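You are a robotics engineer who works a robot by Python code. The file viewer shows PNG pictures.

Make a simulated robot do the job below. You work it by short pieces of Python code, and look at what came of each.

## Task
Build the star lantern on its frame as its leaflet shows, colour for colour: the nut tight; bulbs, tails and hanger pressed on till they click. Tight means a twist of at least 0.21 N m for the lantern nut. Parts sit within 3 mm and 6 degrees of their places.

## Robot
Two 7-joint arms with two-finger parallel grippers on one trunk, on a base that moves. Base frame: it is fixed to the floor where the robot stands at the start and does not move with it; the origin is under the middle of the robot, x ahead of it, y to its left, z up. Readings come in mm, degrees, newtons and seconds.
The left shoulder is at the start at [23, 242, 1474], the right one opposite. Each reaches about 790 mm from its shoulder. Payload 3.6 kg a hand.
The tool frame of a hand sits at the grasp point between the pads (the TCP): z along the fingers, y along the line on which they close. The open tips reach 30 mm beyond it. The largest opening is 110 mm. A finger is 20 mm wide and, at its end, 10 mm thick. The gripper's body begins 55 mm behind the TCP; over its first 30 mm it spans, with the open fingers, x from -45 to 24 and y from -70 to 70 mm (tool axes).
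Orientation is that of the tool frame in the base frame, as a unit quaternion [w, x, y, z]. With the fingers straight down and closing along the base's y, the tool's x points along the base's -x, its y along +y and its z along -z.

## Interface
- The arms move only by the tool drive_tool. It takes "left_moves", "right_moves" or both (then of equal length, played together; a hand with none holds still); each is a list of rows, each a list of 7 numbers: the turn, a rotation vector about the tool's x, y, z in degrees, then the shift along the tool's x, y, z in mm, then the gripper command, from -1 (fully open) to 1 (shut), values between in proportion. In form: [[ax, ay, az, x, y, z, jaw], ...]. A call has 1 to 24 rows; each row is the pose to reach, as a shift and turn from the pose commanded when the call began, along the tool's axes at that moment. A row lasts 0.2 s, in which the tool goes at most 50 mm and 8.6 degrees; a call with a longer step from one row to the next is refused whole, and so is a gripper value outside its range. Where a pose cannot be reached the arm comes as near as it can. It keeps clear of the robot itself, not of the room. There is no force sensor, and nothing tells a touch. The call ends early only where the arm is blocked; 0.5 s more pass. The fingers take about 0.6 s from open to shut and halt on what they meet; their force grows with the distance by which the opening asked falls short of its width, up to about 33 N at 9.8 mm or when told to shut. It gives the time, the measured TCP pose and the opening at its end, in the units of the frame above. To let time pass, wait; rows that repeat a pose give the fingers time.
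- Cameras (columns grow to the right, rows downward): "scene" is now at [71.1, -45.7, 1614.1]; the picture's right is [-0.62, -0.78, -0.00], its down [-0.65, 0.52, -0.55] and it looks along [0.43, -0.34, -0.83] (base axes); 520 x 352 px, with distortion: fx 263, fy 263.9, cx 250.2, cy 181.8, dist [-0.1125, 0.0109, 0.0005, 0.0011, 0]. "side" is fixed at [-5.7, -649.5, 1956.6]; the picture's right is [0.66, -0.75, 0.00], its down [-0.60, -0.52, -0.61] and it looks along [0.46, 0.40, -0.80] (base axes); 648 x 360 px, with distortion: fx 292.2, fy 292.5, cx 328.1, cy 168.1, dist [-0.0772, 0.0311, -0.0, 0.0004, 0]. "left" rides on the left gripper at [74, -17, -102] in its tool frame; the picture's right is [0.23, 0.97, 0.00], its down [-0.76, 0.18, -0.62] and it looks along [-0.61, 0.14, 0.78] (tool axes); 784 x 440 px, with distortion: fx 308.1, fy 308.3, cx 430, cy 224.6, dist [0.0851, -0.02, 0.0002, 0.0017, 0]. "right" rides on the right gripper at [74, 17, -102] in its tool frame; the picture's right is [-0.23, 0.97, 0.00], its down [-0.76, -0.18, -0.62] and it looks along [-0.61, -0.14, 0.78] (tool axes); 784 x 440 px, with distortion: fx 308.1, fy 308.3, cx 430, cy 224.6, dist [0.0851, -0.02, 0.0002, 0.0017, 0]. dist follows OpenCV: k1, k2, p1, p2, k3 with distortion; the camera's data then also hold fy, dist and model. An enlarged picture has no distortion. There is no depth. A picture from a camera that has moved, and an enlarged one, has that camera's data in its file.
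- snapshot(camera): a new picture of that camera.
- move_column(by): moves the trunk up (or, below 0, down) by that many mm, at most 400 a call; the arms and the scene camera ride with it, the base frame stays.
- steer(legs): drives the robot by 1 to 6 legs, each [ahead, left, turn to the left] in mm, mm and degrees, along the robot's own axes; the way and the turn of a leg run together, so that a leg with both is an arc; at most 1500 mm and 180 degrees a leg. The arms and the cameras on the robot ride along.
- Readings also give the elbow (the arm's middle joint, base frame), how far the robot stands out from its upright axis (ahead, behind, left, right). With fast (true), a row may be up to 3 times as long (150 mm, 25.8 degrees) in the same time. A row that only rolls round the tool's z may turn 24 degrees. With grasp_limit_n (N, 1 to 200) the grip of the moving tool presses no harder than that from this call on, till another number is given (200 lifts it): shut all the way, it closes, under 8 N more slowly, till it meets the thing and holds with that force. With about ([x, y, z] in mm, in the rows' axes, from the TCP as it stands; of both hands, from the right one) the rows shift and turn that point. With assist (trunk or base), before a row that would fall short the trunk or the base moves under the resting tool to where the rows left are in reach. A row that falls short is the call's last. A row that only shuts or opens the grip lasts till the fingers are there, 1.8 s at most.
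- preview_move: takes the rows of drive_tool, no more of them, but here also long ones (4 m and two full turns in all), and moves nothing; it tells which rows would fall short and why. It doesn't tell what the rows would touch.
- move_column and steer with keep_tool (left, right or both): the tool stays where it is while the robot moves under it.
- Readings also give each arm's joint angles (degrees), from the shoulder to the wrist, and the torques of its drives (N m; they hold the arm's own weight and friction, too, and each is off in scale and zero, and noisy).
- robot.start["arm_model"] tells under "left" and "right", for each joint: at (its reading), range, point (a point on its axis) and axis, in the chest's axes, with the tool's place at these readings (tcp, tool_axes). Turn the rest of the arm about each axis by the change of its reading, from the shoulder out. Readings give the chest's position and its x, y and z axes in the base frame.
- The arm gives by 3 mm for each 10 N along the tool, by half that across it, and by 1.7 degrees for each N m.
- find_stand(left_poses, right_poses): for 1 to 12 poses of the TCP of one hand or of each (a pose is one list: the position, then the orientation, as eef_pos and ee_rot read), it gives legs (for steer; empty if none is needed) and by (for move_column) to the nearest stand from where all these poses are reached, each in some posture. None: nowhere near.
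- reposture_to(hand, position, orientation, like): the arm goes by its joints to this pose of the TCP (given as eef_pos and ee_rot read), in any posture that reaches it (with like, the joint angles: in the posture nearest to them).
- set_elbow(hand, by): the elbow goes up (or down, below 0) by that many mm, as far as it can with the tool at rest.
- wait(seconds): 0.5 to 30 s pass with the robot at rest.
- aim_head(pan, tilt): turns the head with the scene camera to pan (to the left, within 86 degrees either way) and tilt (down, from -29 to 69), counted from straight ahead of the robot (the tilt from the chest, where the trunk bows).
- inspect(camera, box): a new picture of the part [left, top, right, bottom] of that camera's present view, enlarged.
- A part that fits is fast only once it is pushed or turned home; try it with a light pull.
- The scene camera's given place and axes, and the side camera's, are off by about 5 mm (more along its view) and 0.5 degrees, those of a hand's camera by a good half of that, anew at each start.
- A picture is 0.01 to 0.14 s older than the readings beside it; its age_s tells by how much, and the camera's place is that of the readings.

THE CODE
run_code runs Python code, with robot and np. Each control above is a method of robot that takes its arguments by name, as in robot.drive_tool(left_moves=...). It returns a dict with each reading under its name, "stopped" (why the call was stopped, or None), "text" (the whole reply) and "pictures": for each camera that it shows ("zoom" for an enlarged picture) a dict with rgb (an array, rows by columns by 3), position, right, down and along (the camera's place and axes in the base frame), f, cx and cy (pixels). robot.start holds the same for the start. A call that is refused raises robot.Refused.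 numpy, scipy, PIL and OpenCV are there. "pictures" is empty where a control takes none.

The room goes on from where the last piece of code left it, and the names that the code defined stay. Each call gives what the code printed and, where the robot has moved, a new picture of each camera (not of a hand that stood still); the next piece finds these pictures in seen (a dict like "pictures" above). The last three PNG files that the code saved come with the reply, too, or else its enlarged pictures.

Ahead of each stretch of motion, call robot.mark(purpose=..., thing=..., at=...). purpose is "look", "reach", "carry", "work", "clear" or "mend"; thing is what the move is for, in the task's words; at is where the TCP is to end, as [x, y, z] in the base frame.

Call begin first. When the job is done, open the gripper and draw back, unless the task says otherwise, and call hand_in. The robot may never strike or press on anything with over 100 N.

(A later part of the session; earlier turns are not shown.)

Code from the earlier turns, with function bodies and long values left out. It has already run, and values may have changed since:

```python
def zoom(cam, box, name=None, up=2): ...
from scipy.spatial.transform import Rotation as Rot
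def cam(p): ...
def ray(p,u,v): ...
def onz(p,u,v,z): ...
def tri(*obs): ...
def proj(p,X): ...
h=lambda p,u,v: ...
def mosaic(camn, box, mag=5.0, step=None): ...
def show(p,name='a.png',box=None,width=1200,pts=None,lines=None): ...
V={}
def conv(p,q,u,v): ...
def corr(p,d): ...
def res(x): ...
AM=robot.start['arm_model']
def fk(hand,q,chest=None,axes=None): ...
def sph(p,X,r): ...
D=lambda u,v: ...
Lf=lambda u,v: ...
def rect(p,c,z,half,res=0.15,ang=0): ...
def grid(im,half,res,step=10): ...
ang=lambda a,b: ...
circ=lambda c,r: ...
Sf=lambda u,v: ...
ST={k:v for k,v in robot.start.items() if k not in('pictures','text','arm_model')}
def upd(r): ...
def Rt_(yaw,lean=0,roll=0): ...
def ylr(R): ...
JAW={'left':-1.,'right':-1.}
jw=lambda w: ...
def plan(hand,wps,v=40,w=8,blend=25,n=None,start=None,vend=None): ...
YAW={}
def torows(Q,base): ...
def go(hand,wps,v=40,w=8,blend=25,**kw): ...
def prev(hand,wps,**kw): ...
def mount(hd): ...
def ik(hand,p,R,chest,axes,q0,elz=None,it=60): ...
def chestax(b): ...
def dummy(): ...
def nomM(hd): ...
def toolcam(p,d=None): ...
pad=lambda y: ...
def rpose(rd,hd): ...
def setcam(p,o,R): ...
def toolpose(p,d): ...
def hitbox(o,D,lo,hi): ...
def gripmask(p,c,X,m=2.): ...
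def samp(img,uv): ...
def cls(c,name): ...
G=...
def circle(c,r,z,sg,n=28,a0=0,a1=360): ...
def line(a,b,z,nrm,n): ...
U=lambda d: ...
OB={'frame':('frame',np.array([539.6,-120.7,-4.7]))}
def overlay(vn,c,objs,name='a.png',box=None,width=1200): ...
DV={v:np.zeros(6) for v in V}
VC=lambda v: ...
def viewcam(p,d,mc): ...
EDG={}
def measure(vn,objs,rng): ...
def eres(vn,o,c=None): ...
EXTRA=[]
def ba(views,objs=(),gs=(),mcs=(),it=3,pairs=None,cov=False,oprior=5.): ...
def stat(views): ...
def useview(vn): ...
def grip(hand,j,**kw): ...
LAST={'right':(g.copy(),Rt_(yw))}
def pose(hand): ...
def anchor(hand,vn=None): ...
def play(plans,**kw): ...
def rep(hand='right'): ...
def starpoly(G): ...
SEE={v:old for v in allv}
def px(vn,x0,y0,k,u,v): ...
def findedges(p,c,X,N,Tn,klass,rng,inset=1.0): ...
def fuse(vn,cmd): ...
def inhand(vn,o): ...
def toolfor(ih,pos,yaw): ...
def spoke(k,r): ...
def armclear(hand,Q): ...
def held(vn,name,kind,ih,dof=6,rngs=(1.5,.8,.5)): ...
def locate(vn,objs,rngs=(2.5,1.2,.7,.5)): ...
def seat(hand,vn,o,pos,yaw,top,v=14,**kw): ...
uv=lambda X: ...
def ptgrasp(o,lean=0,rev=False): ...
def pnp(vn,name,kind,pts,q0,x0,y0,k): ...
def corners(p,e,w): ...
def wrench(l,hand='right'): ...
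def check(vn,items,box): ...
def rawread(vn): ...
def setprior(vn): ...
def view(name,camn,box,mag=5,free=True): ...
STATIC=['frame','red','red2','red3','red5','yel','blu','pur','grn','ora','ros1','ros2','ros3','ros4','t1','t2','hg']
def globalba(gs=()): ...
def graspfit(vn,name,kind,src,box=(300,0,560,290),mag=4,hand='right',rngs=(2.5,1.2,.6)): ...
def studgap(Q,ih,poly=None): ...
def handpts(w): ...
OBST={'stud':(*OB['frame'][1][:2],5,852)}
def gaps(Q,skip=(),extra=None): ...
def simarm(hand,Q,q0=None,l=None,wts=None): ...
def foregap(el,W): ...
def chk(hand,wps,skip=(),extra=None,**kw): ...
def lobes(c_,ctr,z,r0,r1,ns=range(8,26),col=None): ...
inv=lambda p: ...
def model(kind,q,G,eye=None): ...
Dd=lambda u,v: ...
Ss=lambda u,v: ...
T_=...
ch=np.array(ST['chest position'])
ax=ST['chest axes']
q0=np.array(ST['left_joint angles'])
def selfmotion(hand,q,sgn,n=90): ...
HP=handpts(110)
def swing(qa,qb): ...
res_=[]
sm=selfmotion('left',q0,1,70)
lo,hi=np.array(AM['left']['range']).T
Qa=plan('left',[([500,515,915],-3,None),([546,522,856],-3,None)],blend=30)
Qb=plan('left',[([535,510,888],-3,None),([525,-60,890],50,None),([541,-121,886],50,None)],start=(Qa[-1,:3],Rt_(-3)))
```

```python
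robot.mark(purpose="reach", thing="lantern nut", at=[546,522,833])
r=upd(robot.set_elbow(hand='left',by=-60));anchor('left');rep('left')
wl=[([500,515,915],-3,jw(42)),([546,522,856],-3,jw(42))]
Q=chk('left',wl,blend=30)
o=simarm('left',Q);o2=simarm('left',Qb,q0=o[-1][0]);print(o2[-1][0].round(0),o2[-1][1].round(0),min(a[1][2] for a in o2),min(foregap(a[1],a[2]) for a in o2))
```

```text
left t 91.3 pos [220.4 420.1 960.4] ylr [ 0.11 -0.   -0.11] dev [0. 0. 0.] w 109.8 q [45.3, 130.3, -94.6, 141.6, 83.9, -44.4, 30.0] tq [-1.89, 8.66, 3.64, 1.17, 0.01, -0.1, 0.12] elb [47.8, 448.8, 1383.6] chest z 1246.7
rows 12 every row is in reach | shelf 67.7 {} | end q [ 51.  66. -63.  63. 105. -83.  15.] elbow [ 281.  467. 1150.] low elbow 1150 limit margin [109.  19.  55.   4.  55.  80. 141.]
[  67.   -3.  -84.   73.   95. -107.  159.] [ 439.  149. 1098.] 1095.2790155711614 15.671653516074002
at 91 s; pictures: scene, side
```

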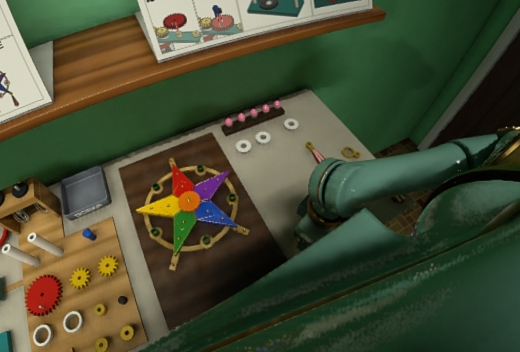

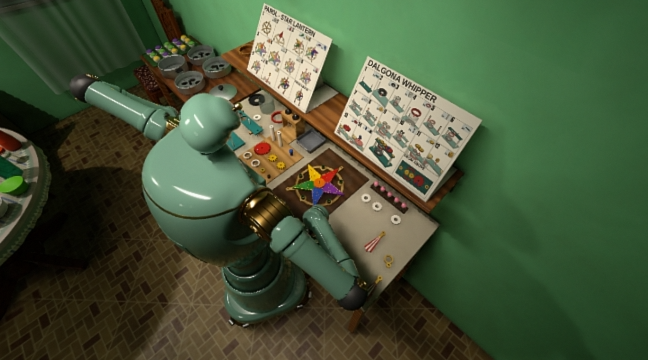

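```python
play({'left':Q});rep('left')
view('L1','left',[200,0,700,290],4)
_m4=model
G.update(an=13.5,rn=3.3,zn=812.)
def model(kind,q,G,eye=None):
    if kind!='nut': return _m4(kind,q,G,eye)
    E=[];add=lambda e,k,tag,w=1.:E.append((*e,np.full(len(e[0]),k,object),np.full(len(e[0]),tag,object),np.full(len(e[0]),w)))
    z=q[3] if len(q)>3 else G['zn'];tl=q[4:6] if len(q)>5 else (0,0)
    R=Rot.from_euler('ZYX',[q[2],tl[0],tl[1]],degrees=True).as_matrix();o=np.r_[q[:2],z]
    add(circle([0,0],G['rn'],0,1,24),'any','h',.5)
    for i in range(12):
        n=U(30*i);t=U(30*i+90);add(line(G['an']*n-2.3*t,G['an']*n+2.3*t,-.3,-n,4),'any','flat')
    X,N,T,k,tag,w=[np.concatenate(x) for x in zip(*E)]
    return [X@R.T+o,N@R.T,T@R.T,k,tag,w]
OB['nut']=('nut',np.array([546.1,522.1,-2.]));OB['ros5']=('ros',np.r_[T_['ros5'][0][:2],lobes(VC('D1'),T_['ros5'][0],810,15,24)[1]])
overlay('L1',VC('L1'),['nut','ros5'],'a.png',width=1200)
```

```text
left t 94.2 pos [546.3 523.5 855.3] ylr [-2.75 -0.    0.  ] dev [ 0.3  1.5 -0.7] w 42.3 q [52.1, 66.3, -64.7, 62.7, 105.5, -81.8, 14.7] tq [7.72, 9.99, 5.3, 1.3, -0.04, 0.02, 0.12] elb [282.4, 466.8, 1152.0] chest z 1249.2
at 94 s; pictures: scene, left, side, a.png
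```

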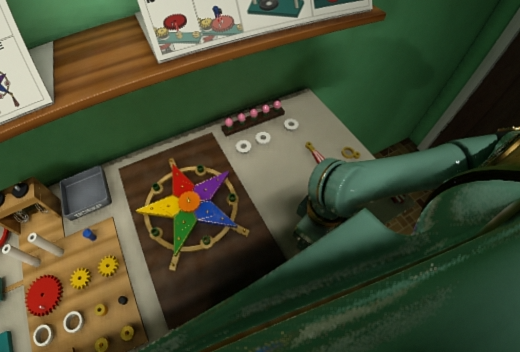

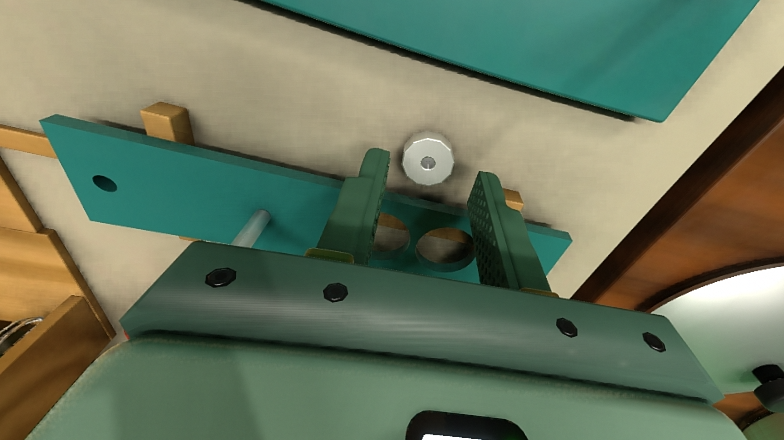

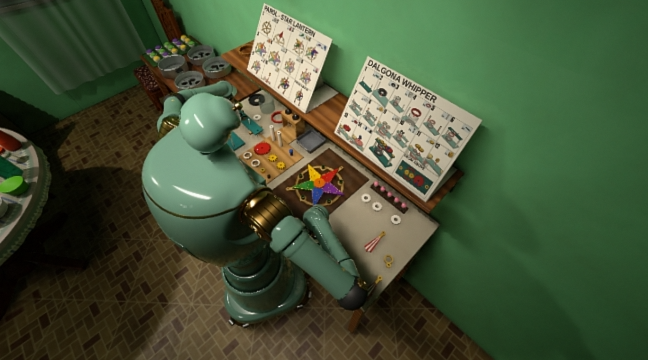

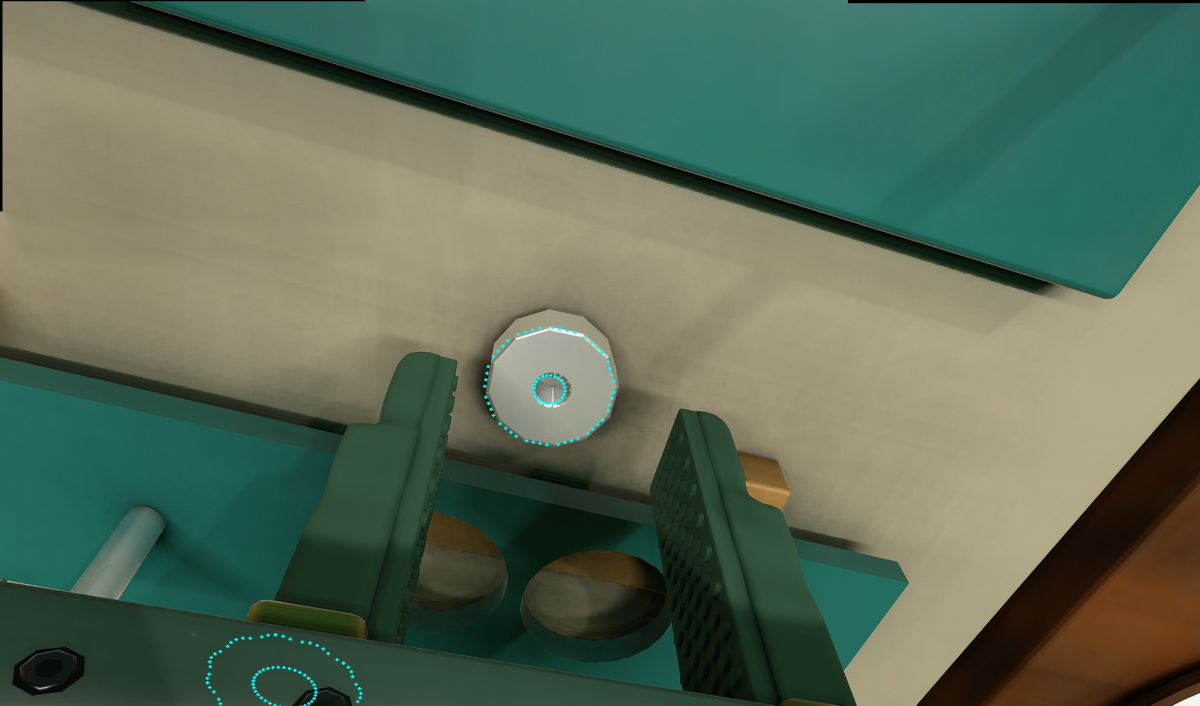

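```python
STATIC+=['nut','ros5']
SEE['L1']=['nut'];SEE['D1']=['frame','nut','ros5'];SEE['L0']=list(SEE['L0'])+['nut'];SEE['S1']=list(SEE['S1'])+['nut','ros5']
DV['D1']=DV['D0'].copy()
for rng in(1.5,.8,.5):
    measure('L1',['nut'],rng);measure('L0',['nut'],rng);measure('S1',['nut','ros5'],rng);measure('D1',SEE['D1'],rng)
    ba(['L1','D1'],['nut','ros5'],['an','rn'])
stat(['L1','D1']);print(OB['nut'][1],OB['ros5'][1],G['an'],G['rn'])
globalba([])
anchor('left','L1');print(OB['nut'][1],pose('left')[0])
g=np.r_[OB['nut'][1][:2],832.3];yw=OB['nut'][1][2]
robot.mark(purpose="reach", thing="lantern nut", at=g.tolist())
go('left',[(g,(yw,0,0),jw(42))],v=25);rep('left')
grip('left',1,grasp_limit_n=20);rep('left')
ih=graspfit('L2','n2','nut','nut',box=(360,120,500,240),mag=5,hand='left')
```

```text
L1 [ 0.07  0.38 -0.12  0.01 -0.01 -0.  ] {'nut': (68, 0.1)}
D1 [ 0.09  0.14 -0.19  0.01 -0.    0.03] {'frame': (764, 0.17), 'nut': (72, 0.38), 'ros5': (96, 0.21)}
[545.97 522.84  -1.9 ] [655.26 462.47   4.81] 13.298455543478326 3.237088920821468
right [ 1.25 -0.1   1.9  -0.2  -0.53  0.36] [0.16 0.17 0.14 0.03 0.03 0.03]
left [-0.01  1.48 -2.68  0.    0.05 -0.11] [0.54 0.59 0.53 0.1  0.1  0.1 ]
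scene [ 2.94  1.85  3.93 -0.22  0.37  0.25] [0.72 0.71 0.63 0.1  0.1  0.1 ]
side [ 1.76  0.67 -4.31 -0.28  0.11  0.21] [0.8  0.93 0.38 0.05 0.05 0.05]
frame [ 541.23 -121.2    -4.85] {}
[545.92 522.69  -1.93] [545.78 523.69 855.02]
left t 95.4 pos [546.9 522.4 832.8] ylr [-2.18 -0.12  0.23] dev [ 0.98 -0.29  0.5 ] w 42.3 q [50.6, 63.6, -64.7, 58.8, 104.2, -79.0, 12.6] tq [8.52, 9.86, 5.27, 1.26, 0.0, -0.05, 0.12] elb [291.9, 458.2, 1142.3] chest z 1249.2
left t 96.6 pos [547.  522.4 833.3] ylr [-2.18 -0.23  0.11] dev [ 1.08 -0.29  1.  ] w 25.5 q [50.7, 63.5, -64.7, 58.7, 104.3, -79.2, 12.5] tq [8.17, 9.06, 5.23, 0.31, 0.01, -0.08, 0.03] elb [291.9, 458.2, 1142.3] chest z 1249.2
held at [546.87 524.02   4.31 811.76] was [545.92 522.69  -1.93] in hand [-0.16  1.24 20.77]
L2 [0. 0. 0. 0. 0. 0.] {'n2': (50, 0.05)}
at 97 s; pictures: scene, left, side, a.png
```

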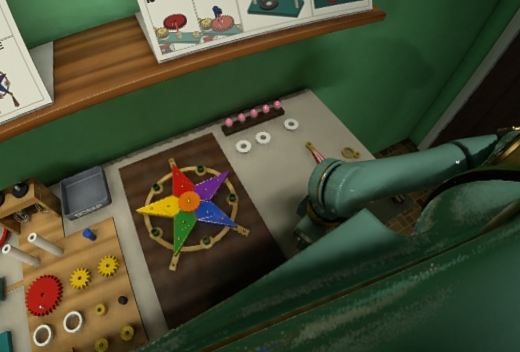

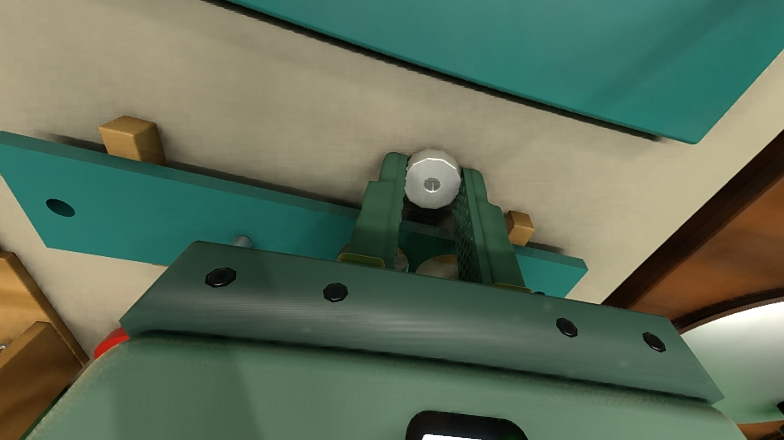

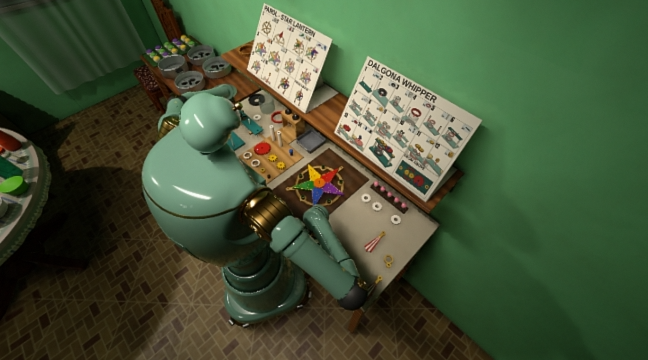

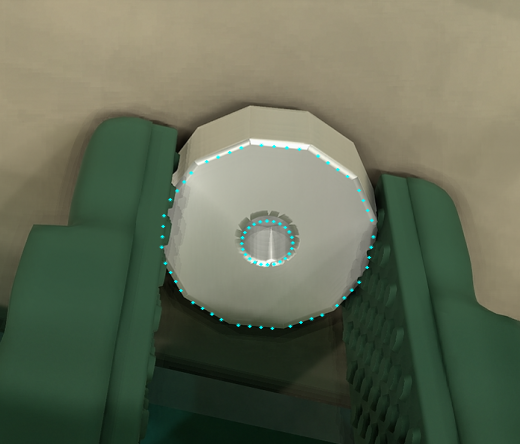

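```python
def incam(vn,o):
    oc,Rc=cam(VC(vn));q=OB[o][1];return Rc.T@(np.r_[q[:2],q[3]]-oc)
def mkcentre(hd,Xc):
    def fn():
        o,Rc=cam(toolcam({'cam':hd}));return np.array([(o+Rc@Xc)[1]/.15])
    return fn
Xn=incam('L2','n2');EXTRA.append(mkcentre('left',Xn))
globalba([])
o_,Rc_=cam(toolcam({'cam':'left'}));ih=(o_+Rc_@Xn,ih[1]);print(ih[0])
f=OB['frame'][1];p0=pose('left')[0]
ywn=52.;tp=np.r_[f[:2],852+12+4]-Rt_(ywn)@ih[0];print(tp)
Q=chk('left',[(p0+[-2,0,40],None,None),([522,460,890],0,None),([522,150,892],25,None),([528,-70,892],ywn,None),(tp,ywn,None)],blend=25,v=44)
robot.mark(purpose="carry", thing="lantern nut", at=tp.tolist())
play({'left':Q});rep('left')
view('L3','left',[100,0,740,290],3.5)
locate('L3',['frame'])
q=held('L3','n3','nut',ih,dof=4);print(q,f,inhand('L3','n3')[0]);stat(['L3'])
overlay('L3',VC('L3'),['frame','n3','oraF'],'a.png',width=1200)
```

```text
right [ 1.2  -0.11  1.88 -0.2  -0.53  0.36] [0.16 0.17 0.14 0.03 0.03 0.03]
left [-1.08  1.26 -2.84  0.    0.04 -0.12] [0.3  0.58 0.53 0.1  0.1  0.1 ]
scene [ 3.    1.86  3.98 -0.22  0.37  0.25] [0.72 0.71 0.63 0.1  0.1  0.1 ]
side [ 1.71  0.6  -4.33 -0.28  0.12  0.21] [0.8  0.92 0.38 0.05 0.05 0.05]
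frame [ 541.23 -121.31   -4.85] {}
[-0.15  0.11 20.78]
[ 541.22 -121.49  888.78]
rows 18 every row is in reach | shelf 13.2 {'stud': 7.5} | end q [  67.   -3.  -84.   73.   95. -107.  161.] elbow [ 441.  149. 1102.] low elbow 1098 limit margin [103.  20.  62.  34.  58.  55.   8.]
left t 100.7 pos [ 538.7 -121.8  887.1] ylr [51.54  0.11 -0.31] dev [-2.52 -0.31 -1.68] w 25.5 q [67.3, -2.4, -84.5, 74.2, 94.8, -106.9, 161.2] tq [10.79, -3.26, 5.94, 4.76, -0.04, 0.04, 0.01] elb [440.1, 150.3, 1100.7] chest z 1249.0
L3 [-0.42 -1.41  0.48  0.03  0.06  0.05] {'frame': (196, 0.11)}
[ 538.39 -123.47   58.85  867.9 ] [ 541.23 -121.31   -4.85] [ 0.33 -0.06 20.14]
L3 [-0.42 -1.41  0.48  0.03  0.06  0.05] {'frame': (196, 0.11), 'n3': (48, 0.11)}
at 101 s; pictures: scene, left, side, a.png
```

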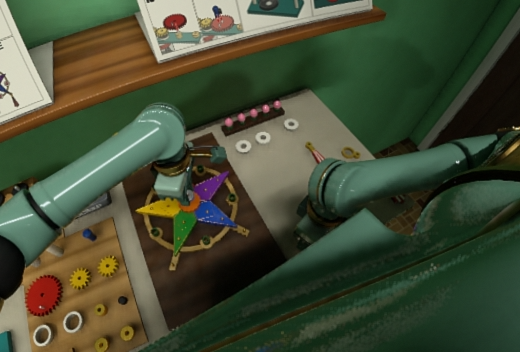

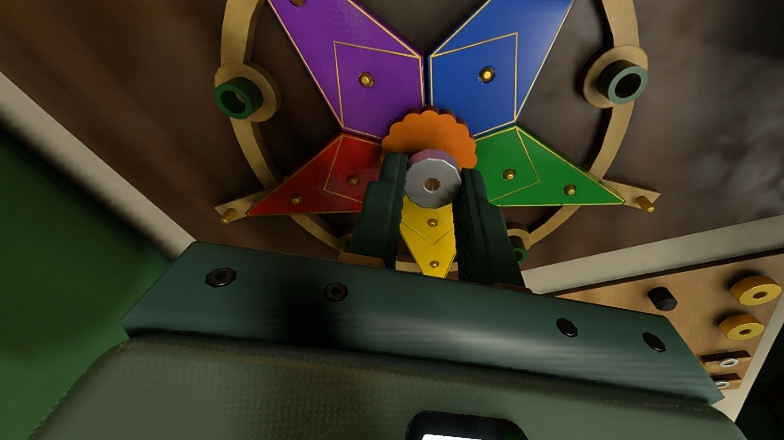

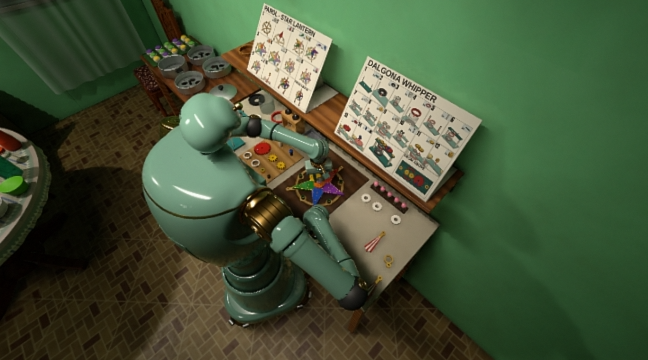

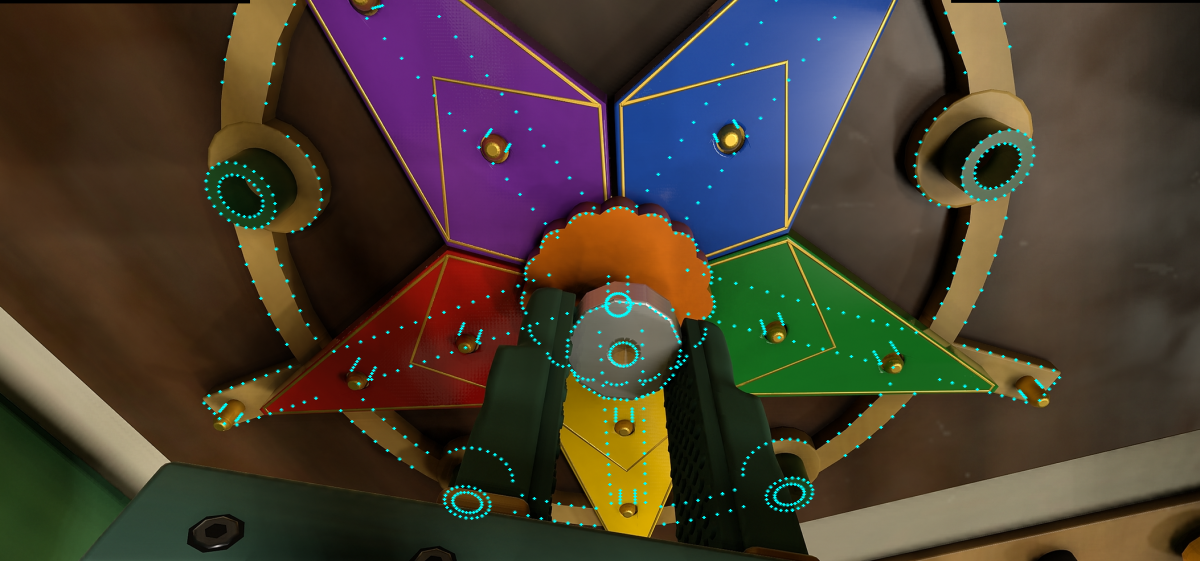

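```python
k33=900/V['R33']['rgb'].shape[1]
c_=proj(VC('R33'),[*f[:2],851])[0];print(show(V['R33'],'b.png',[c_[0]-50,c_[1]-80,c_[0]+50,c_[1]+40],400,pts=proj(VC('R33'),circle(f[:2],2.2,851,1)[0])))
print(tri(px('R12',600,0,1.142857,153,44),px('R33',0,0,k33,458.5,362.5)),f)
ihn=(np.array([0.,.05,20.6]),ih[1])
anchor('left','L3');p0,R0=pose('left');e0=ylr(R0)
en=np.array([e0[0],0,0]);tp=np.r_[f[:2],851+12+2]-Rt_(*en)@ihn[0];print(tp-p0,e0)
robot.mark(purpose="carry", thing="lantern nut", at=tp.tolist())
go('left',[(tp,en,None)],v=12);rep('left')
view('L4','left',[150,0,700,260],3.5)
locate('L4',['frame'])
t,R=toolpose(V['L4'],DV['L4']);print('nut top',t+R@ihn[0],ylr(R))
dummy()
```

```text
(679, 503, 4.0)
(array([ 540.95, -120.89,  850.31]), [0.12, 0.12]) [ 541.23 -121.31   -4.85]
[ 2.82  1.83 -2.44] [51.61  0.15 -0.21]
left t 101.4 pos [ 541.7 -121.3  885.8] ylr [51.59 -0.    0.26] dev [0.43 0.04 0.2 ] w 25.5 q [67.2, -2.8, -84.3, 72.5, 95.0, -106.8, 159.9] tq [10.98, -3.88, 5.72, 4.37, -0.01, 0.0, 0.07] elb [441.8, 149.6, 1100.0] chest z 1249.0
L4 [ 0.1  -0.46  0.2   0.05  0.04  0.01] {'frame': (195, 0.09)}
nut top [ 542.12 -121.85  864.84] [51.61  0.05  0.34]
at 101 s; pictures: scene, left, side, b.png, z.png
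```

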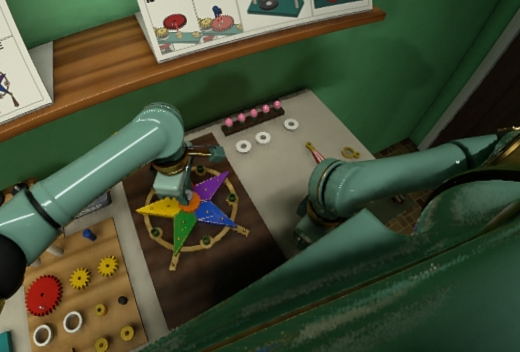

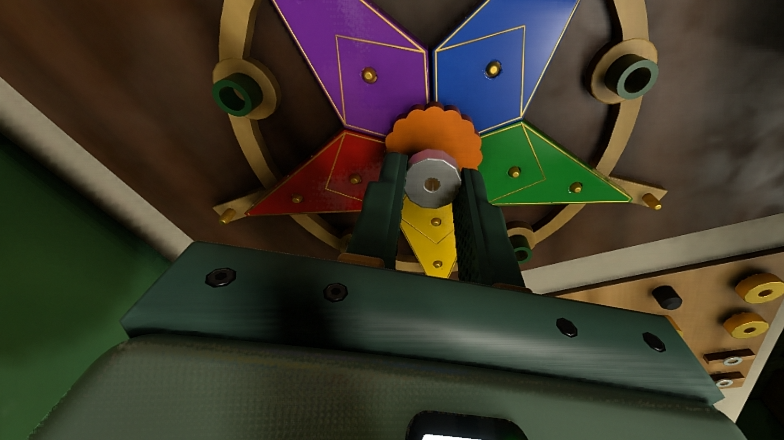

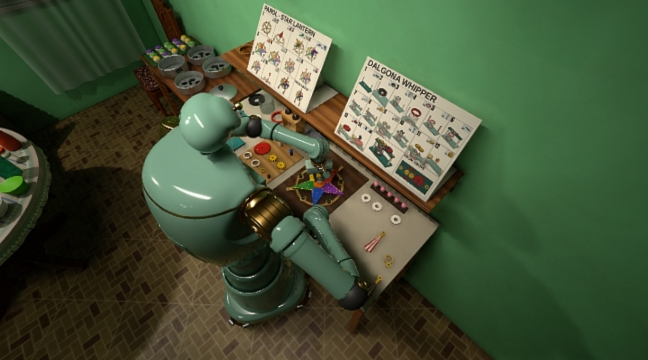

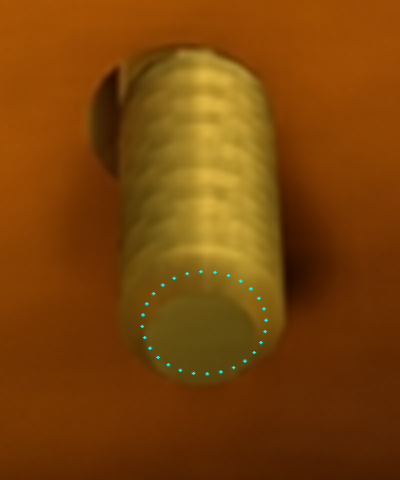

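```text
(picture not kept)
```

```python
STUD=np.array([541.15,-121.15])
anchor('left','L4');p0,R0=pose('left');e0=ylr(R0)
en=np.array([e0[0],0,0]);tp=np.r_[STUD,847.5+12]-Rt_(*en)@ihn[0];mid=tp.copy();mid[2]=p0[2]-.5
robot.mark(purpose="carry", thing="lantern nut", at=tp.tolist())
Q=np.array([np.r_[mid,en,1],np.r_[mid-[0,0,2],en,1],np.r_[tp,en,1]]);play({'left':Q});rep('left');print(wrench(ST,'left')[0])
def nutlook(vn,box=(150,0,700,260),pic=True):
    view(vn,'left',list(box),3.5);locate(vn,['frame'])
    t,R=toolpose(V[vn],DV[vn]);print('tcp',t,ylr(R),'cmd',pose('left')[0])
    q=held(vn,'n'+vn,'nut',(ihn[0],np.array(ihn[1])),dof=4);print('nut fit',q,inhand(vn,'n'+vn)[0])
    if pic:
        c_=proj(VC(vn),[*STUD,t[2]-24])[0];overlay(vn,VC(vn),['n'+vn],'a.png',[c_[0]-250,c_[1]-260,c_[0]+250,c_[1]+160],600)
    else: dummy()
    return t,R
nutlook('L5')
```

```text
left t 102.9 pos [ 541.6 -120.8  880.3] ylr [51.69  0.15  0.31] dev [0.41 0.38 0.2 ] w 25.5 q [66.7, -2.7, -84.6, 72.3, 94.1, -106.2, 159.6] tq [10.97, -4.75, 5.54, 5.91, 0.63, 0.26, 0.1] elb [439.7, 144.6, 1096.7] chest z 1249.0
[-0.47  0.43 -0.1 ]
L5 [-0.2  -1.01 -0.13  0.06  0.06 -0.02] {'frame': (189, 0.1)}
tcp [ 541.82 -121.14  880.17] [51.65  0.16  0.39] cmd [ 541.19 -121.18  880.1 ]
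nut fit [ 541.75 -121.52   58.81  860.31] [ 0.4  -0.32 19.86]
at 103 s; pictures: scene, left, side, a.png
```

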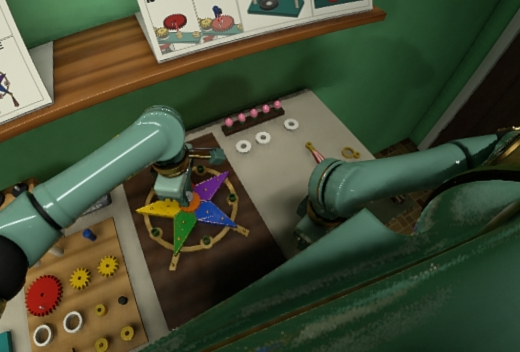

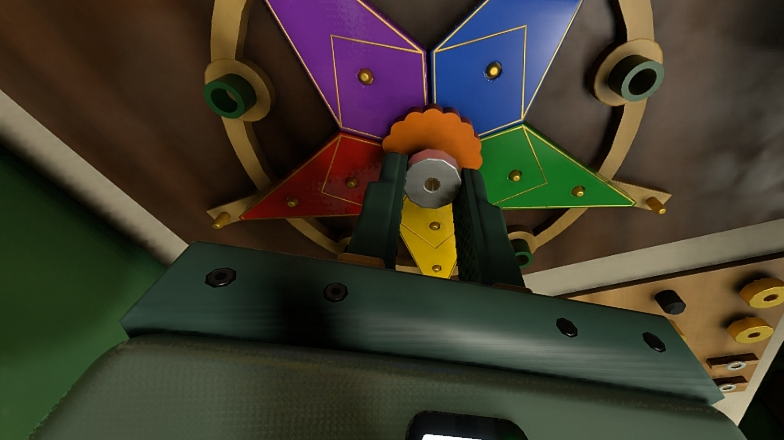

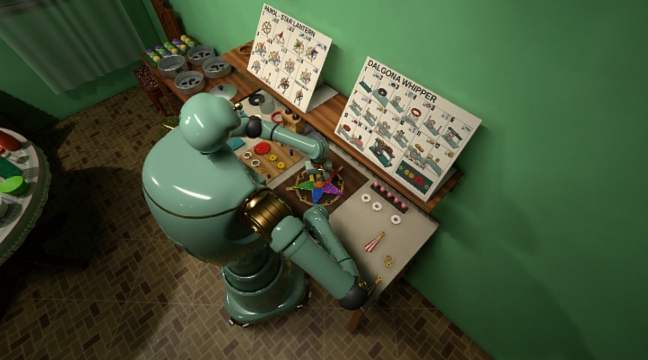

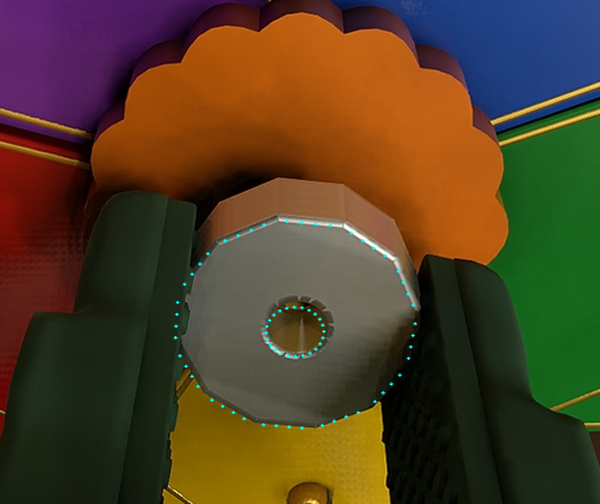

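```python
def roll(hand,ang,dz=0,dz0=0,jaw=None,step=23.5,dxy=(0,0),**kw):
    """turn about the tool's z (positive: clockwise from above), sinking by dz0 at once and dz on the way"""
    n=int(np.ceil(abs(ang)/step));j=JAW[hand] if jaw is None else jaw;p0,R0=pose(hand);sh=R0.T@np.r_[dxy,0]
    rows=([[0,0,0,0,0,dz0,j]] if dz0 else [])+[[0,0,ang*(i+1)/n,sh[0]*(i+1)/n,sh[1]*(i+1)/n,dz0+dz*(i+1)/n,j] for i in range(n)]
    rows=[[float(x) for x in r] for r in rows]
    try: r=robot.drive_tool(**{hand+'_moves':rows},**kw)
    except robot.Refused as ex:
        print('refused:',ex); raise
    upd(r);LAST[hand]=(p0+R0@np.array(rows[-1][3:6]),R0@Rot.from_euler('z',ang,degrees=True).as_matrix());YAW[hand]-=ang;JAW[hand]=j
    odd=[l for l in r['text'].split('\n') if 'reach' in l or 'block' in l or 'short' in l]
    if odd: print('NOTE',odd)
    return r
p0,R0=pose('left');e0=ylr(R0)
Qs=np.array([np.r_[p0,e0[0]-a,0,0,1] for a in np.linspace(0,330,15)]);o=simarm('left',Qs);print([(a[0].round(0).tolist(),a[1].round(0).tolist()) for a in o[::15]+o[-1:]],min(foregap(a[1],a[2]) for a in o))
print(robot.preview_move(left_moves=[[0,0,a,0,0,0,1] for a in np.linspace(23,330,14).tolist()])['text'])
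```

```text
[([66.0, -3.0, -85.0, 73.0, 94.0, -106.0, 159.0], [440.0, 148.0, 1098.0]), ([65.0, -3.0, -83.0, 73.0, 93.0, -107.0, 76.0], [437.0, 148.0, 1093.0]), ([64.0, -3.0, -82.0, 73.0, 92.0, -108.0, -8.0], [435.0, 148.0, 1090.0]), ([64.0, -3.0, -81.0, 73.0, 92.0, -109.0, -92.0], [433.0, 147.0, 1087.0]), ([63.0, -3.0, -80.0, 73.0, 91.0, -110.0, -170.0], [432.0, 146.0, 1085.0])] 20.62393140646401
every row is in reach
at 103 s; pictures: scene, side
```

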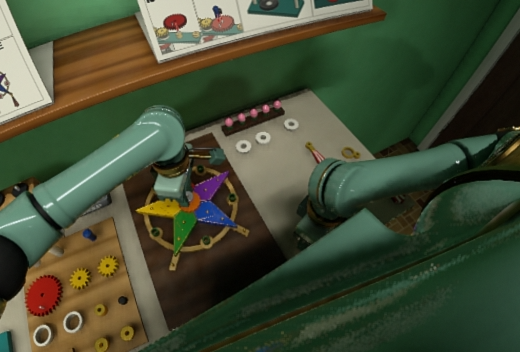

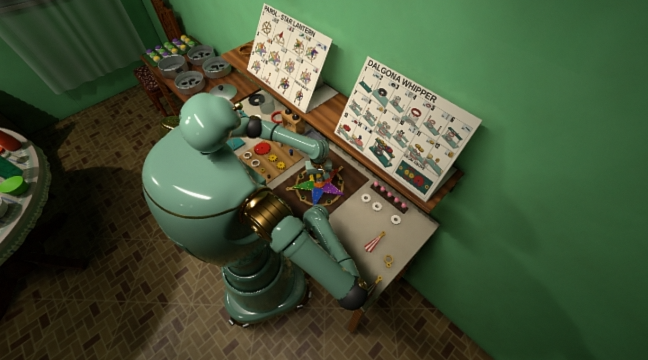

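```python
robot.mark(purpose="work", thing="lantern nut", at=(pose('left')[0]-[0,0,3]).tolist())
try: roll('left',320,dz=1.5,dz0=1.5)
except robot.Refused: roll('left',320,dz=1.5,dz0=1.5,fast=True)
rep('left');print(wrench(ST,'left')[0])
def nutlook(vn,box=(130,0,720,260),pic=True,grip_=True):
    view(vn,'left',list(box),3.5);locate(vn,['frame'])
    t,R=toolpose(V[vn],DV[vn]);print('tcp',t,ylr(R),'cmd',pose('left')[0])
    q=held(vn,'n'+vn,'nut',(ihn[0],np.array(ihn[1])),dof=4);print('nut fit',q,inhand(vn,'n'+vn)[0])
    if pic:
        c_=proj(VC(vn),[*STUD,t[2]-24])[0];overlay(vn,VC(vn),['n'+vn],'a.png',[c_[0]-250,c_[1]-260,c_[0]+250,c_[1]+160],600)
    else: dummy()
    return t,R
nutlook('L6')
```

```text
left t 106.3 pos [ 540.6 -118.8  879.1] ylr [91.62 -0.    0.  ] dev [-0.59  2.38  2.  ] w 25.5 q [63.4, -2.6, -80.5, 72.9, 91.2, -109.2, -160.5] tq [11.37, -4.9, 5.77, 4.79, 0.13, 0.0, 0.13] elb [433.3, 149.2, 1085.0] chest z 1249.0
[-0.17 -0.14 -0.13]
L6 [ 0.12 -1.43 -0.9  -0.08 -0.01  0.08] {'frame': (145, 0.08)}
tcp [ 541.08 -120.62  877.83] [91.71 -0.13 -0.02] cmd [ 541.19 -121.18  877.1 ]
nut fit [ 541.18 -121.36   98.98  858.08] [ 0.69 -0.07 19.75]
at 106 s; pictures: scene, left, side, a.png
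```

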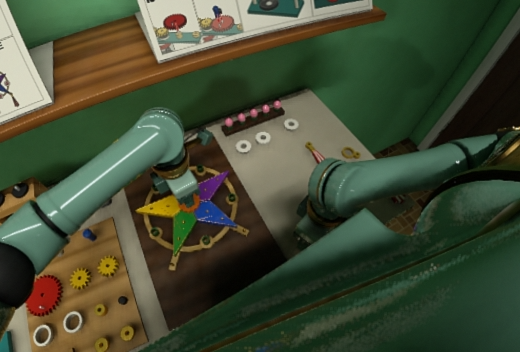

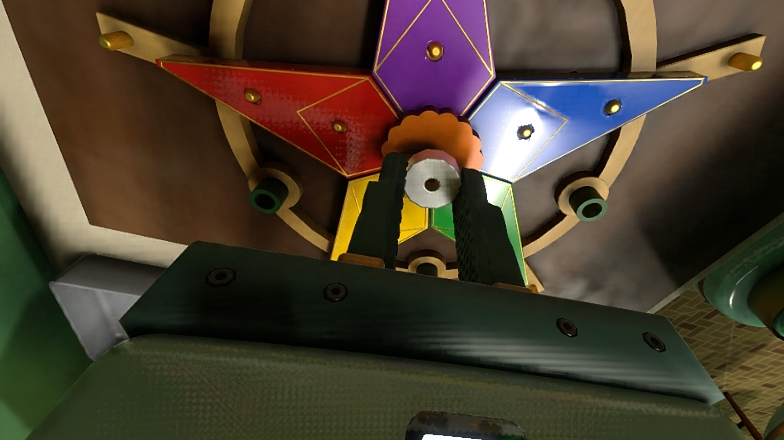

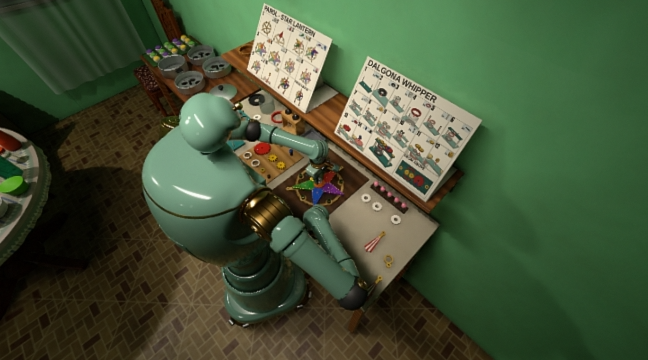

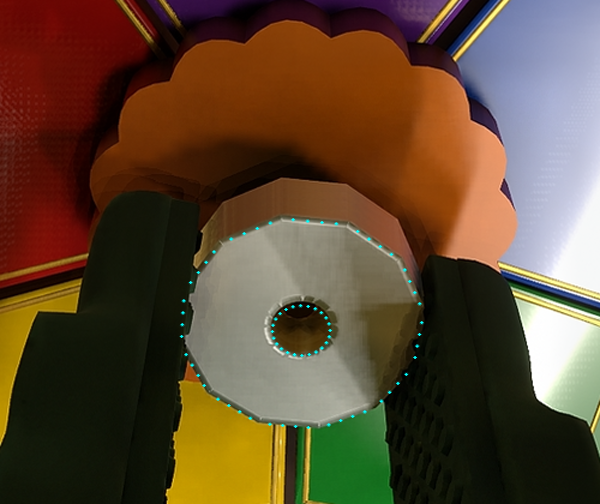

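```python
def rewind(hand,ang,dz=0,wopen=37,**kw):
    n=int(np.ceil(ang/23.5));jo=jw(wopen);p0,R0=pose(hand)
    rows=[[0,0,0,0,0,0,jo]]+[[0,0,-ang*(i+1)/n,0,0,dz*(i+1)/n,jo] for i in range(n)]+[[0,0,-ang,0,0,dz,1]]
    r=upd(robot.drive_tool(**{hand+'_moves':[[float(x) for x in r] for r in rows]},**kw))
    LAST[hand]=(p0+R0@np.array([0,0,dz]),R0@Rot.from_euler('z',-ang,degrees=True).as_matrix());YAW[hand]+=ang;JAW[hand]=1.
    odd=[l for l in r['text'].split('\n') if 'reach' in l or 'block' in l or 'short' in l]
    if odd: print('NOTE',odd)
robot.mark(purpose="work", thing="lantern nut", at=(pose('left')[0]-[0,0,2]).tolist())
rewind('left',320);rep('left');print(wrench(ST,'left')[0])
def nutlook(vn,box=(130,0,720,260),pic=True,name='a.png',mag=3.5):
    view(vn,'left',list(box),mag);locate(vn,['frame'])
    t,R=toolpose(V[vn],DV[vn]);best=None
    for ph in(0,10,20):
        OB['n'+vn]=('nut',np.r_[STUD,ph,NZ[-1]])
        try:
            for rng in(2.,1.,.5): measure(vn,['n'+vn],rng);ba([],['n'+vn],pairs=[(vn,'n'+vn)],oprior=1.)
        except KeyError: continue
        sc_=np.sum(1/(1+(eres(vn,'n'+vn)[1]/.1)**2))
        if best is None or sc_>best[0]: best=(sc_,OB['n'+vn][1].copy())
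    q=best[1];OB['n'+vn]=('nut',q);zr=onaxis(vn,q)
    print('tcp',t,'cmd',pose('left')[0],'nut fit',q,'z on axis',round(zr,2),'in hand',inhand(vn,'n'+vn)[0]);NZ.append(zr)
    if pic:
        c_=proj(VC(vn),[*STUD,t[2]-24])[0];overlay(vn,VC(vn),['n'+vn],name,[c_[0]-70*mag,c_[1]-75*mag,c_[0]+70*mag,c_[1]+45*mag],500)
    else: dummy()
    return t,q
def onaxis(vn,q):
    o,_=cam(VC(vn));d=np.r_[q[:2],q[3]]-o;s_=((STUD-o[:2])@d[:2])/(d[:2]@d[:2]);return (o+s_*d)[2]
NZ=[onaxis('L5',OB['nL5'][1]),onaxis('L6',OB['nL6'][1])];print(NZ)
nutlook('L7')
roll('left',320,dz=1.2);rep('left');print(wrench(ST,'left')[0])
nutlook('L8',name='b.png')
```

```text
left t 110.9 pos [ 541.2 -120.8  878.9] ylr [51.44  0.05  0.1 ] dev [0.01 0.38 1.8 ] w 25.6 q [65.8, -2.6, -83.9, 72.5, 93.1, -106.2, 159.2] tq [10.83, -3.74, 5.45, 3.77, -0.04, 0.0, 0.07] elb [435.4, 147.1, 1095.2] chest z 1249.0
[ 0.01 -0.05 -0.07]
[np.float64(860.1608259056824), np.float64(857.7365449387524)]
L7 [-0.51 -1.82 -0.21  0.04  0.06 -0.09] {'frame': (178, 0.11)}
tcp [ 540.59 -122.16  877.6 ] cmd [ 541.19 -121.18  877.1 ] nut fit [ 540.42 -124.23    9.96  860.46] z on axis 855.4 in hand [ 1.71 -1.18 17.14]
left t 114.2 pos [ 541.5 -120.   878.8] ylr [91.78 -0.08  0.08] dev [0.31 1.18 2.9 ] w 25.5 q [63.2, -2.9, -80.3, 72.4, 91.1, -109.2, -160.7] tq [11.05, -2.02, 5.15, 4.24, -0.48, -0.31, 0.04] elb [430.9, 148.4, 1083.0] chest z 1248.6
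[ 0.43 -0.25 -0.04]
L8 [-0.03 -1.93 -0.75 -0.08  0.05  0.07] {'frame': (153, 0.08)}
tcp [ 541.21 -122.14  876.64] cmd [ 541.19 -121.18  875.9 ] nut fit [ 541.87 -123.14   21.39  857.29] z on axis 853.79 in hand [ 0.95 -0.67 19.35]
at 114 s; pictures: scene, side, a.png, b.png
```

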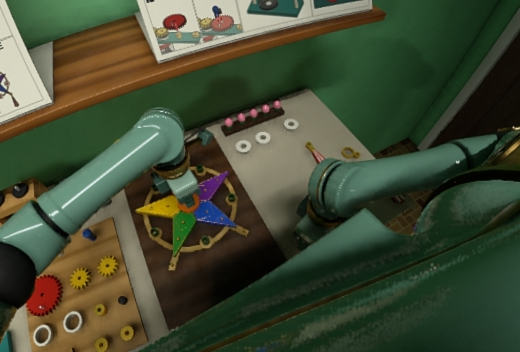

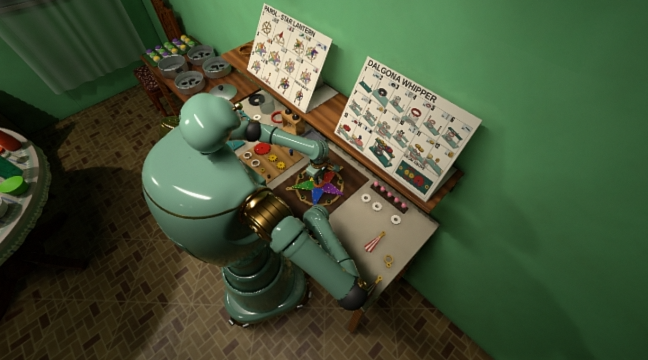

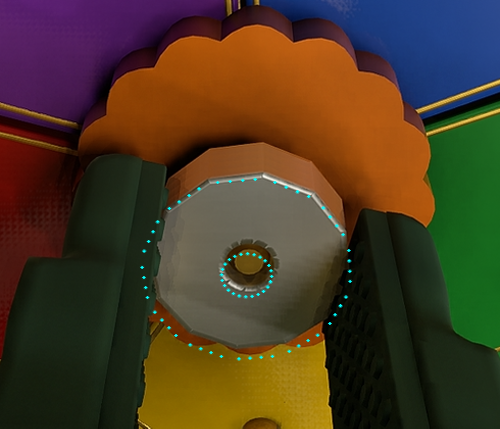

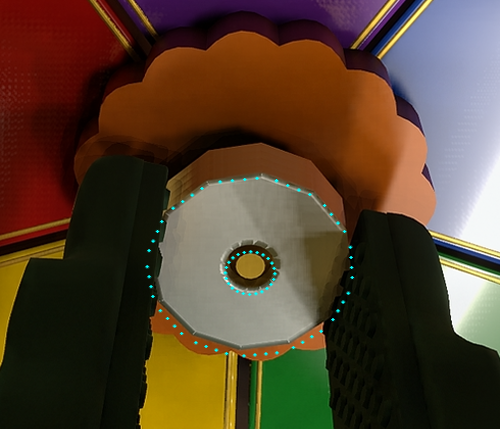

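```python
def nutfit(vn,zs=np.arange(846,860,1.),name=None):
    best=None
    for z in zs:
        for ph in(0,10,20):
            OB['n'+vn]=('nut',np.r_[STUD,ph,z]);measure(vn,['n'+vn],.6)
            if (vn,'n'+vn) not in EDG: continue
            sc_=np.sum(1/(1+(eres(vn,'n'+vn)[1]/.25)**2))
            if best is None or sc_>best[0]: best=(sc_,OB['n'+vn][1].copy())
    OB['n'+vn]=('nut',best[1])
    for rng in(.7,.5,.4): measure(vn,['n'+vn],rng);ba([],['n'+vn],pairs=[(vn,'n'+vn)],oprior=.5)
    q=OB['n'+vn][1];print(vn,'nut',q,'z on axis',round(onaxis(vn,q),2),'in hand',inhand(vn,'n'+vn)[0])
    if name:
        m=V[vn]['f']/308;c_=proj(VC(vn),[*STUD,q[3]-3])[0];overlay(vn,VC(vn),['n'+vn],name,[c_[0]-70*m,c_[1]-75*m,c_[0]+70*m,c_[1]+45*m],500)
    return q
nutfit('L7',name='a.png');nutfit('L8',name='b.png')
```

```text
L7 nut [ 541.48 -121.24   19.21  853.66] z on axis 853.77 in hand [-1.3  -0.15 23.94]
L8 nut [ 541.13 -120.65   10.28  851.32] z on axis 852.13 in hand [-1.59 -0.01 25.32]
at 114 s; pictures: a.png, b.png
```

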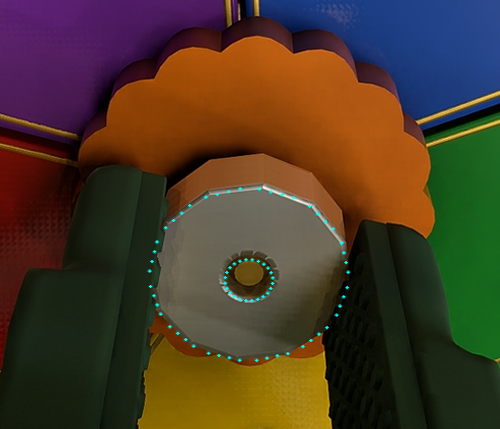

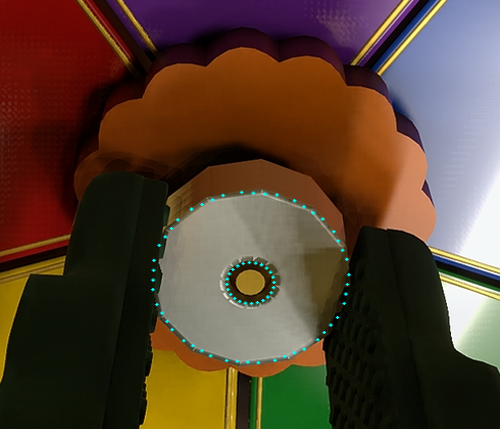

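```python
def rewind(hand,ang,dz=0,wopen=37,dxy=(0,0),**kw):
    n=int(np.ceil(ang/23.5));jo=jw(wopen);p0,R0=pose(hand);sh=R0.T@np.r_[dxy,-dz]
    rows=[[0,0,0,0,0,0,jo]]+[[0,0,-ang*(i+1)/n,*(sh*(i+1)/n),jo] for i in range(n)]+[[0,0,-ang,*sh,1]]
    r=upd(robot.drive_tool(**{hand+'_moves':[[float(x) for x in r] for r in rows]},**kw))
    LAST[hand]=(p0+R0@sh,R0@Rot.from_euler('z',-ang,degrees=True).as_matrix());YAW[hand]+=ang;JAW[hand]=1.
    odd=[l for l in r['text'].split('\n') if 'reach' in l or 'block' in l or 'short' in l]
    if odd: print('NOTE',odd)
def nl(vn,name=None):
    view(vn,'left',[130,0,720,260],3.5);locate(vn,['frame']);t,R=toolpose(V[vn],DV[vn]);print('tcp',t,ylr(R),'cmd',pose('left')[0],ylr(pose('left')[1]));return nutfit(vn,name=name)
robot.mark(purpose="work", thing="lantern nut", at=(pose('left')[0]-[0,0,4]).tolist())
rewind('left',320,dz=3,dxy=(.3,.8),grasp_limit_n=12);rep('left')
nl('L9','a.png')
roll('left',320,dz=1.3);rep('left');print(wrench(ST,'left')[0])
nl('L10','b.png')
```

```text
left t 119.1 pos [ 543.4 -118.9  874.4] ylr [51.95 -0.31 -0.11] dev [1.91 1.48 1.5 ] w 26.1 q [65.1, -2.3, -83.5, 72.3, 92.3, -105.7, 158.8] tq [9.82, -2.99, 4.88, 4.65, 0.4, -0.11, 0.05] elb [434.3, 150.6, 1089.8] chest z 1248.5
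L9 [-0.73 -2.05 -0.34  0.04  0.04  0.07] {'frame': (178, 0.12)}
tcp [ 541.68 -120.61  873.61] [51.98 -0.3  -0.04] cmd [ 541.49 -120.38  872.9 ] [51.61 -0.    0.  ]
L9 nut [ 541.28 -121.57   20.85  853.32] z on axis 852.77 in hand [ 0.89 -0.27 20.3 ]
left t 122.4 pos [ 541.2 -119.5  872. ] ylr [91.62 -0.    0.  ] dev [-0.29  0.88  0.4 ] w 25.7 q [63.3, -2.8, -81.2, 72.1, 90.8, -108.0, -161.3] tq [10.84, -2.25, 5.39, 3.55, -0.52, -0.33, 0.04] elb [429.7, 149.8, 1083.7] chest z 1248.5
[ 0.46 -0.27 -0.04]
L10 [ 0.59 -2.59  0.4  -0.09  0.    0.07] {'frame': (144, 0.09)}
tcp [ 541.19 -121.51  872.29] [91.72 -0.09  0.01] cmd [ 541.49 -120.38  871.6 ] [91.61 -0.    0.  ]
L10 nut [ 540.98 -120.29    0.35  849.76] z on axis 851.2 in hand [-1.26  0.17 22.53]
at 122 s; pictures: scene, left, side, a.png, b.png
```

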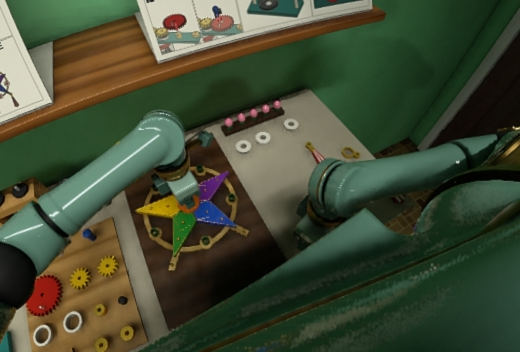

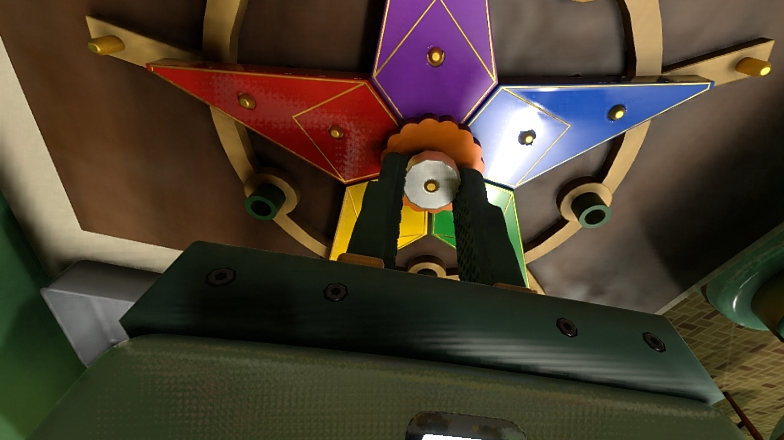

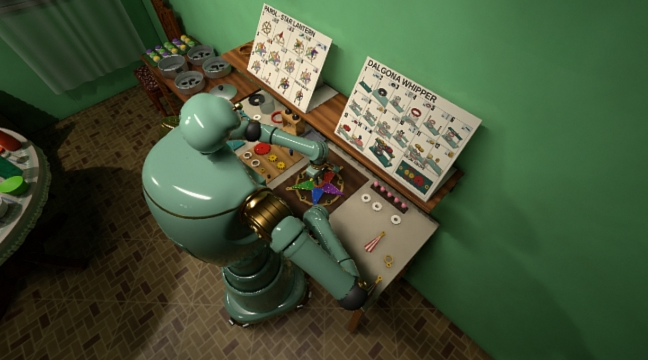

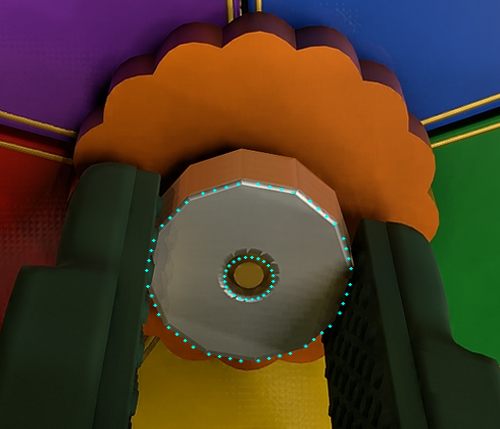

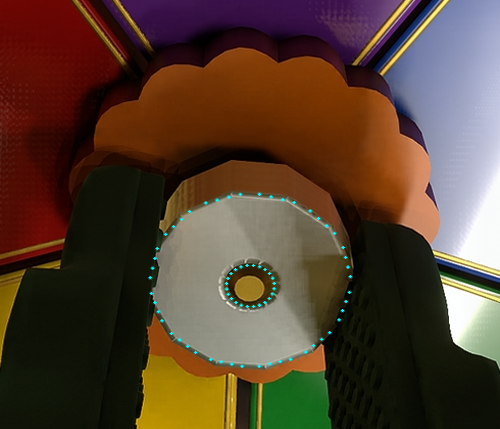

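```python
robot.mark(purpose="work", thing="lantern nut", at=(pose('left')[0]-[0,0,2]).tolist())
for i in range(2):
    rewind('left',320,dz=0,dxy=(0,-.15));print('regrip tq7',ST['left_joint torques'][6],ST['left_grip_width'])
    roll('left',320,dz=.9);print('stroke tq7',ST['left_joint torques'][6],ST['left_joint angles'][6],wrench(ST,'left')[0])
    q=nl('L%d'%(11+i),'ab'[i]+'.png')
    if ST['left_joint torques'][6]<-.08: break
```

```text
regrip tq7 0.06 25.9
stroke tq7 0.01 -161.7 [ 0.47 -0.2  -0.01]
L11 [ 0.14 -2.08 -0.12 -0.04  0.01  0.05] {'frame': (143, 0.08)}
tcp [ 541.32 -120.66  871.19] [91.77 -0.49  0.18] cmd [ 541.49 -120.53  870.7 ] [91.61 -0.    0.  ]
L11 nut [ 541.16 -120.79   -1.51  850.43] z on axis 851.0 in hand [-0.05  0.1  20.76]
regrip tq7 0.05 25.7
stroke tq7 -0.01 -161.4 [-0.09 -0.05  0.01]
L12 [ 0.06 -1.92 -0.23 -0.05 -0.03  0.14] {'frame': (144, 0.09)}
tcp [ 541.16 -120.98  870.51] [91.79 -0.28 -0.03] cmd [ 541.49 -120.68  869.8 ] [91.61 -0.    0.  ]
L12 nut [ 541.19 -120.94   10.17  849.75] z on axis 850.07 in hand [-0.14 -0.02 20.76]
at 139 s; pictures: scene, side, a.png, b.png
```

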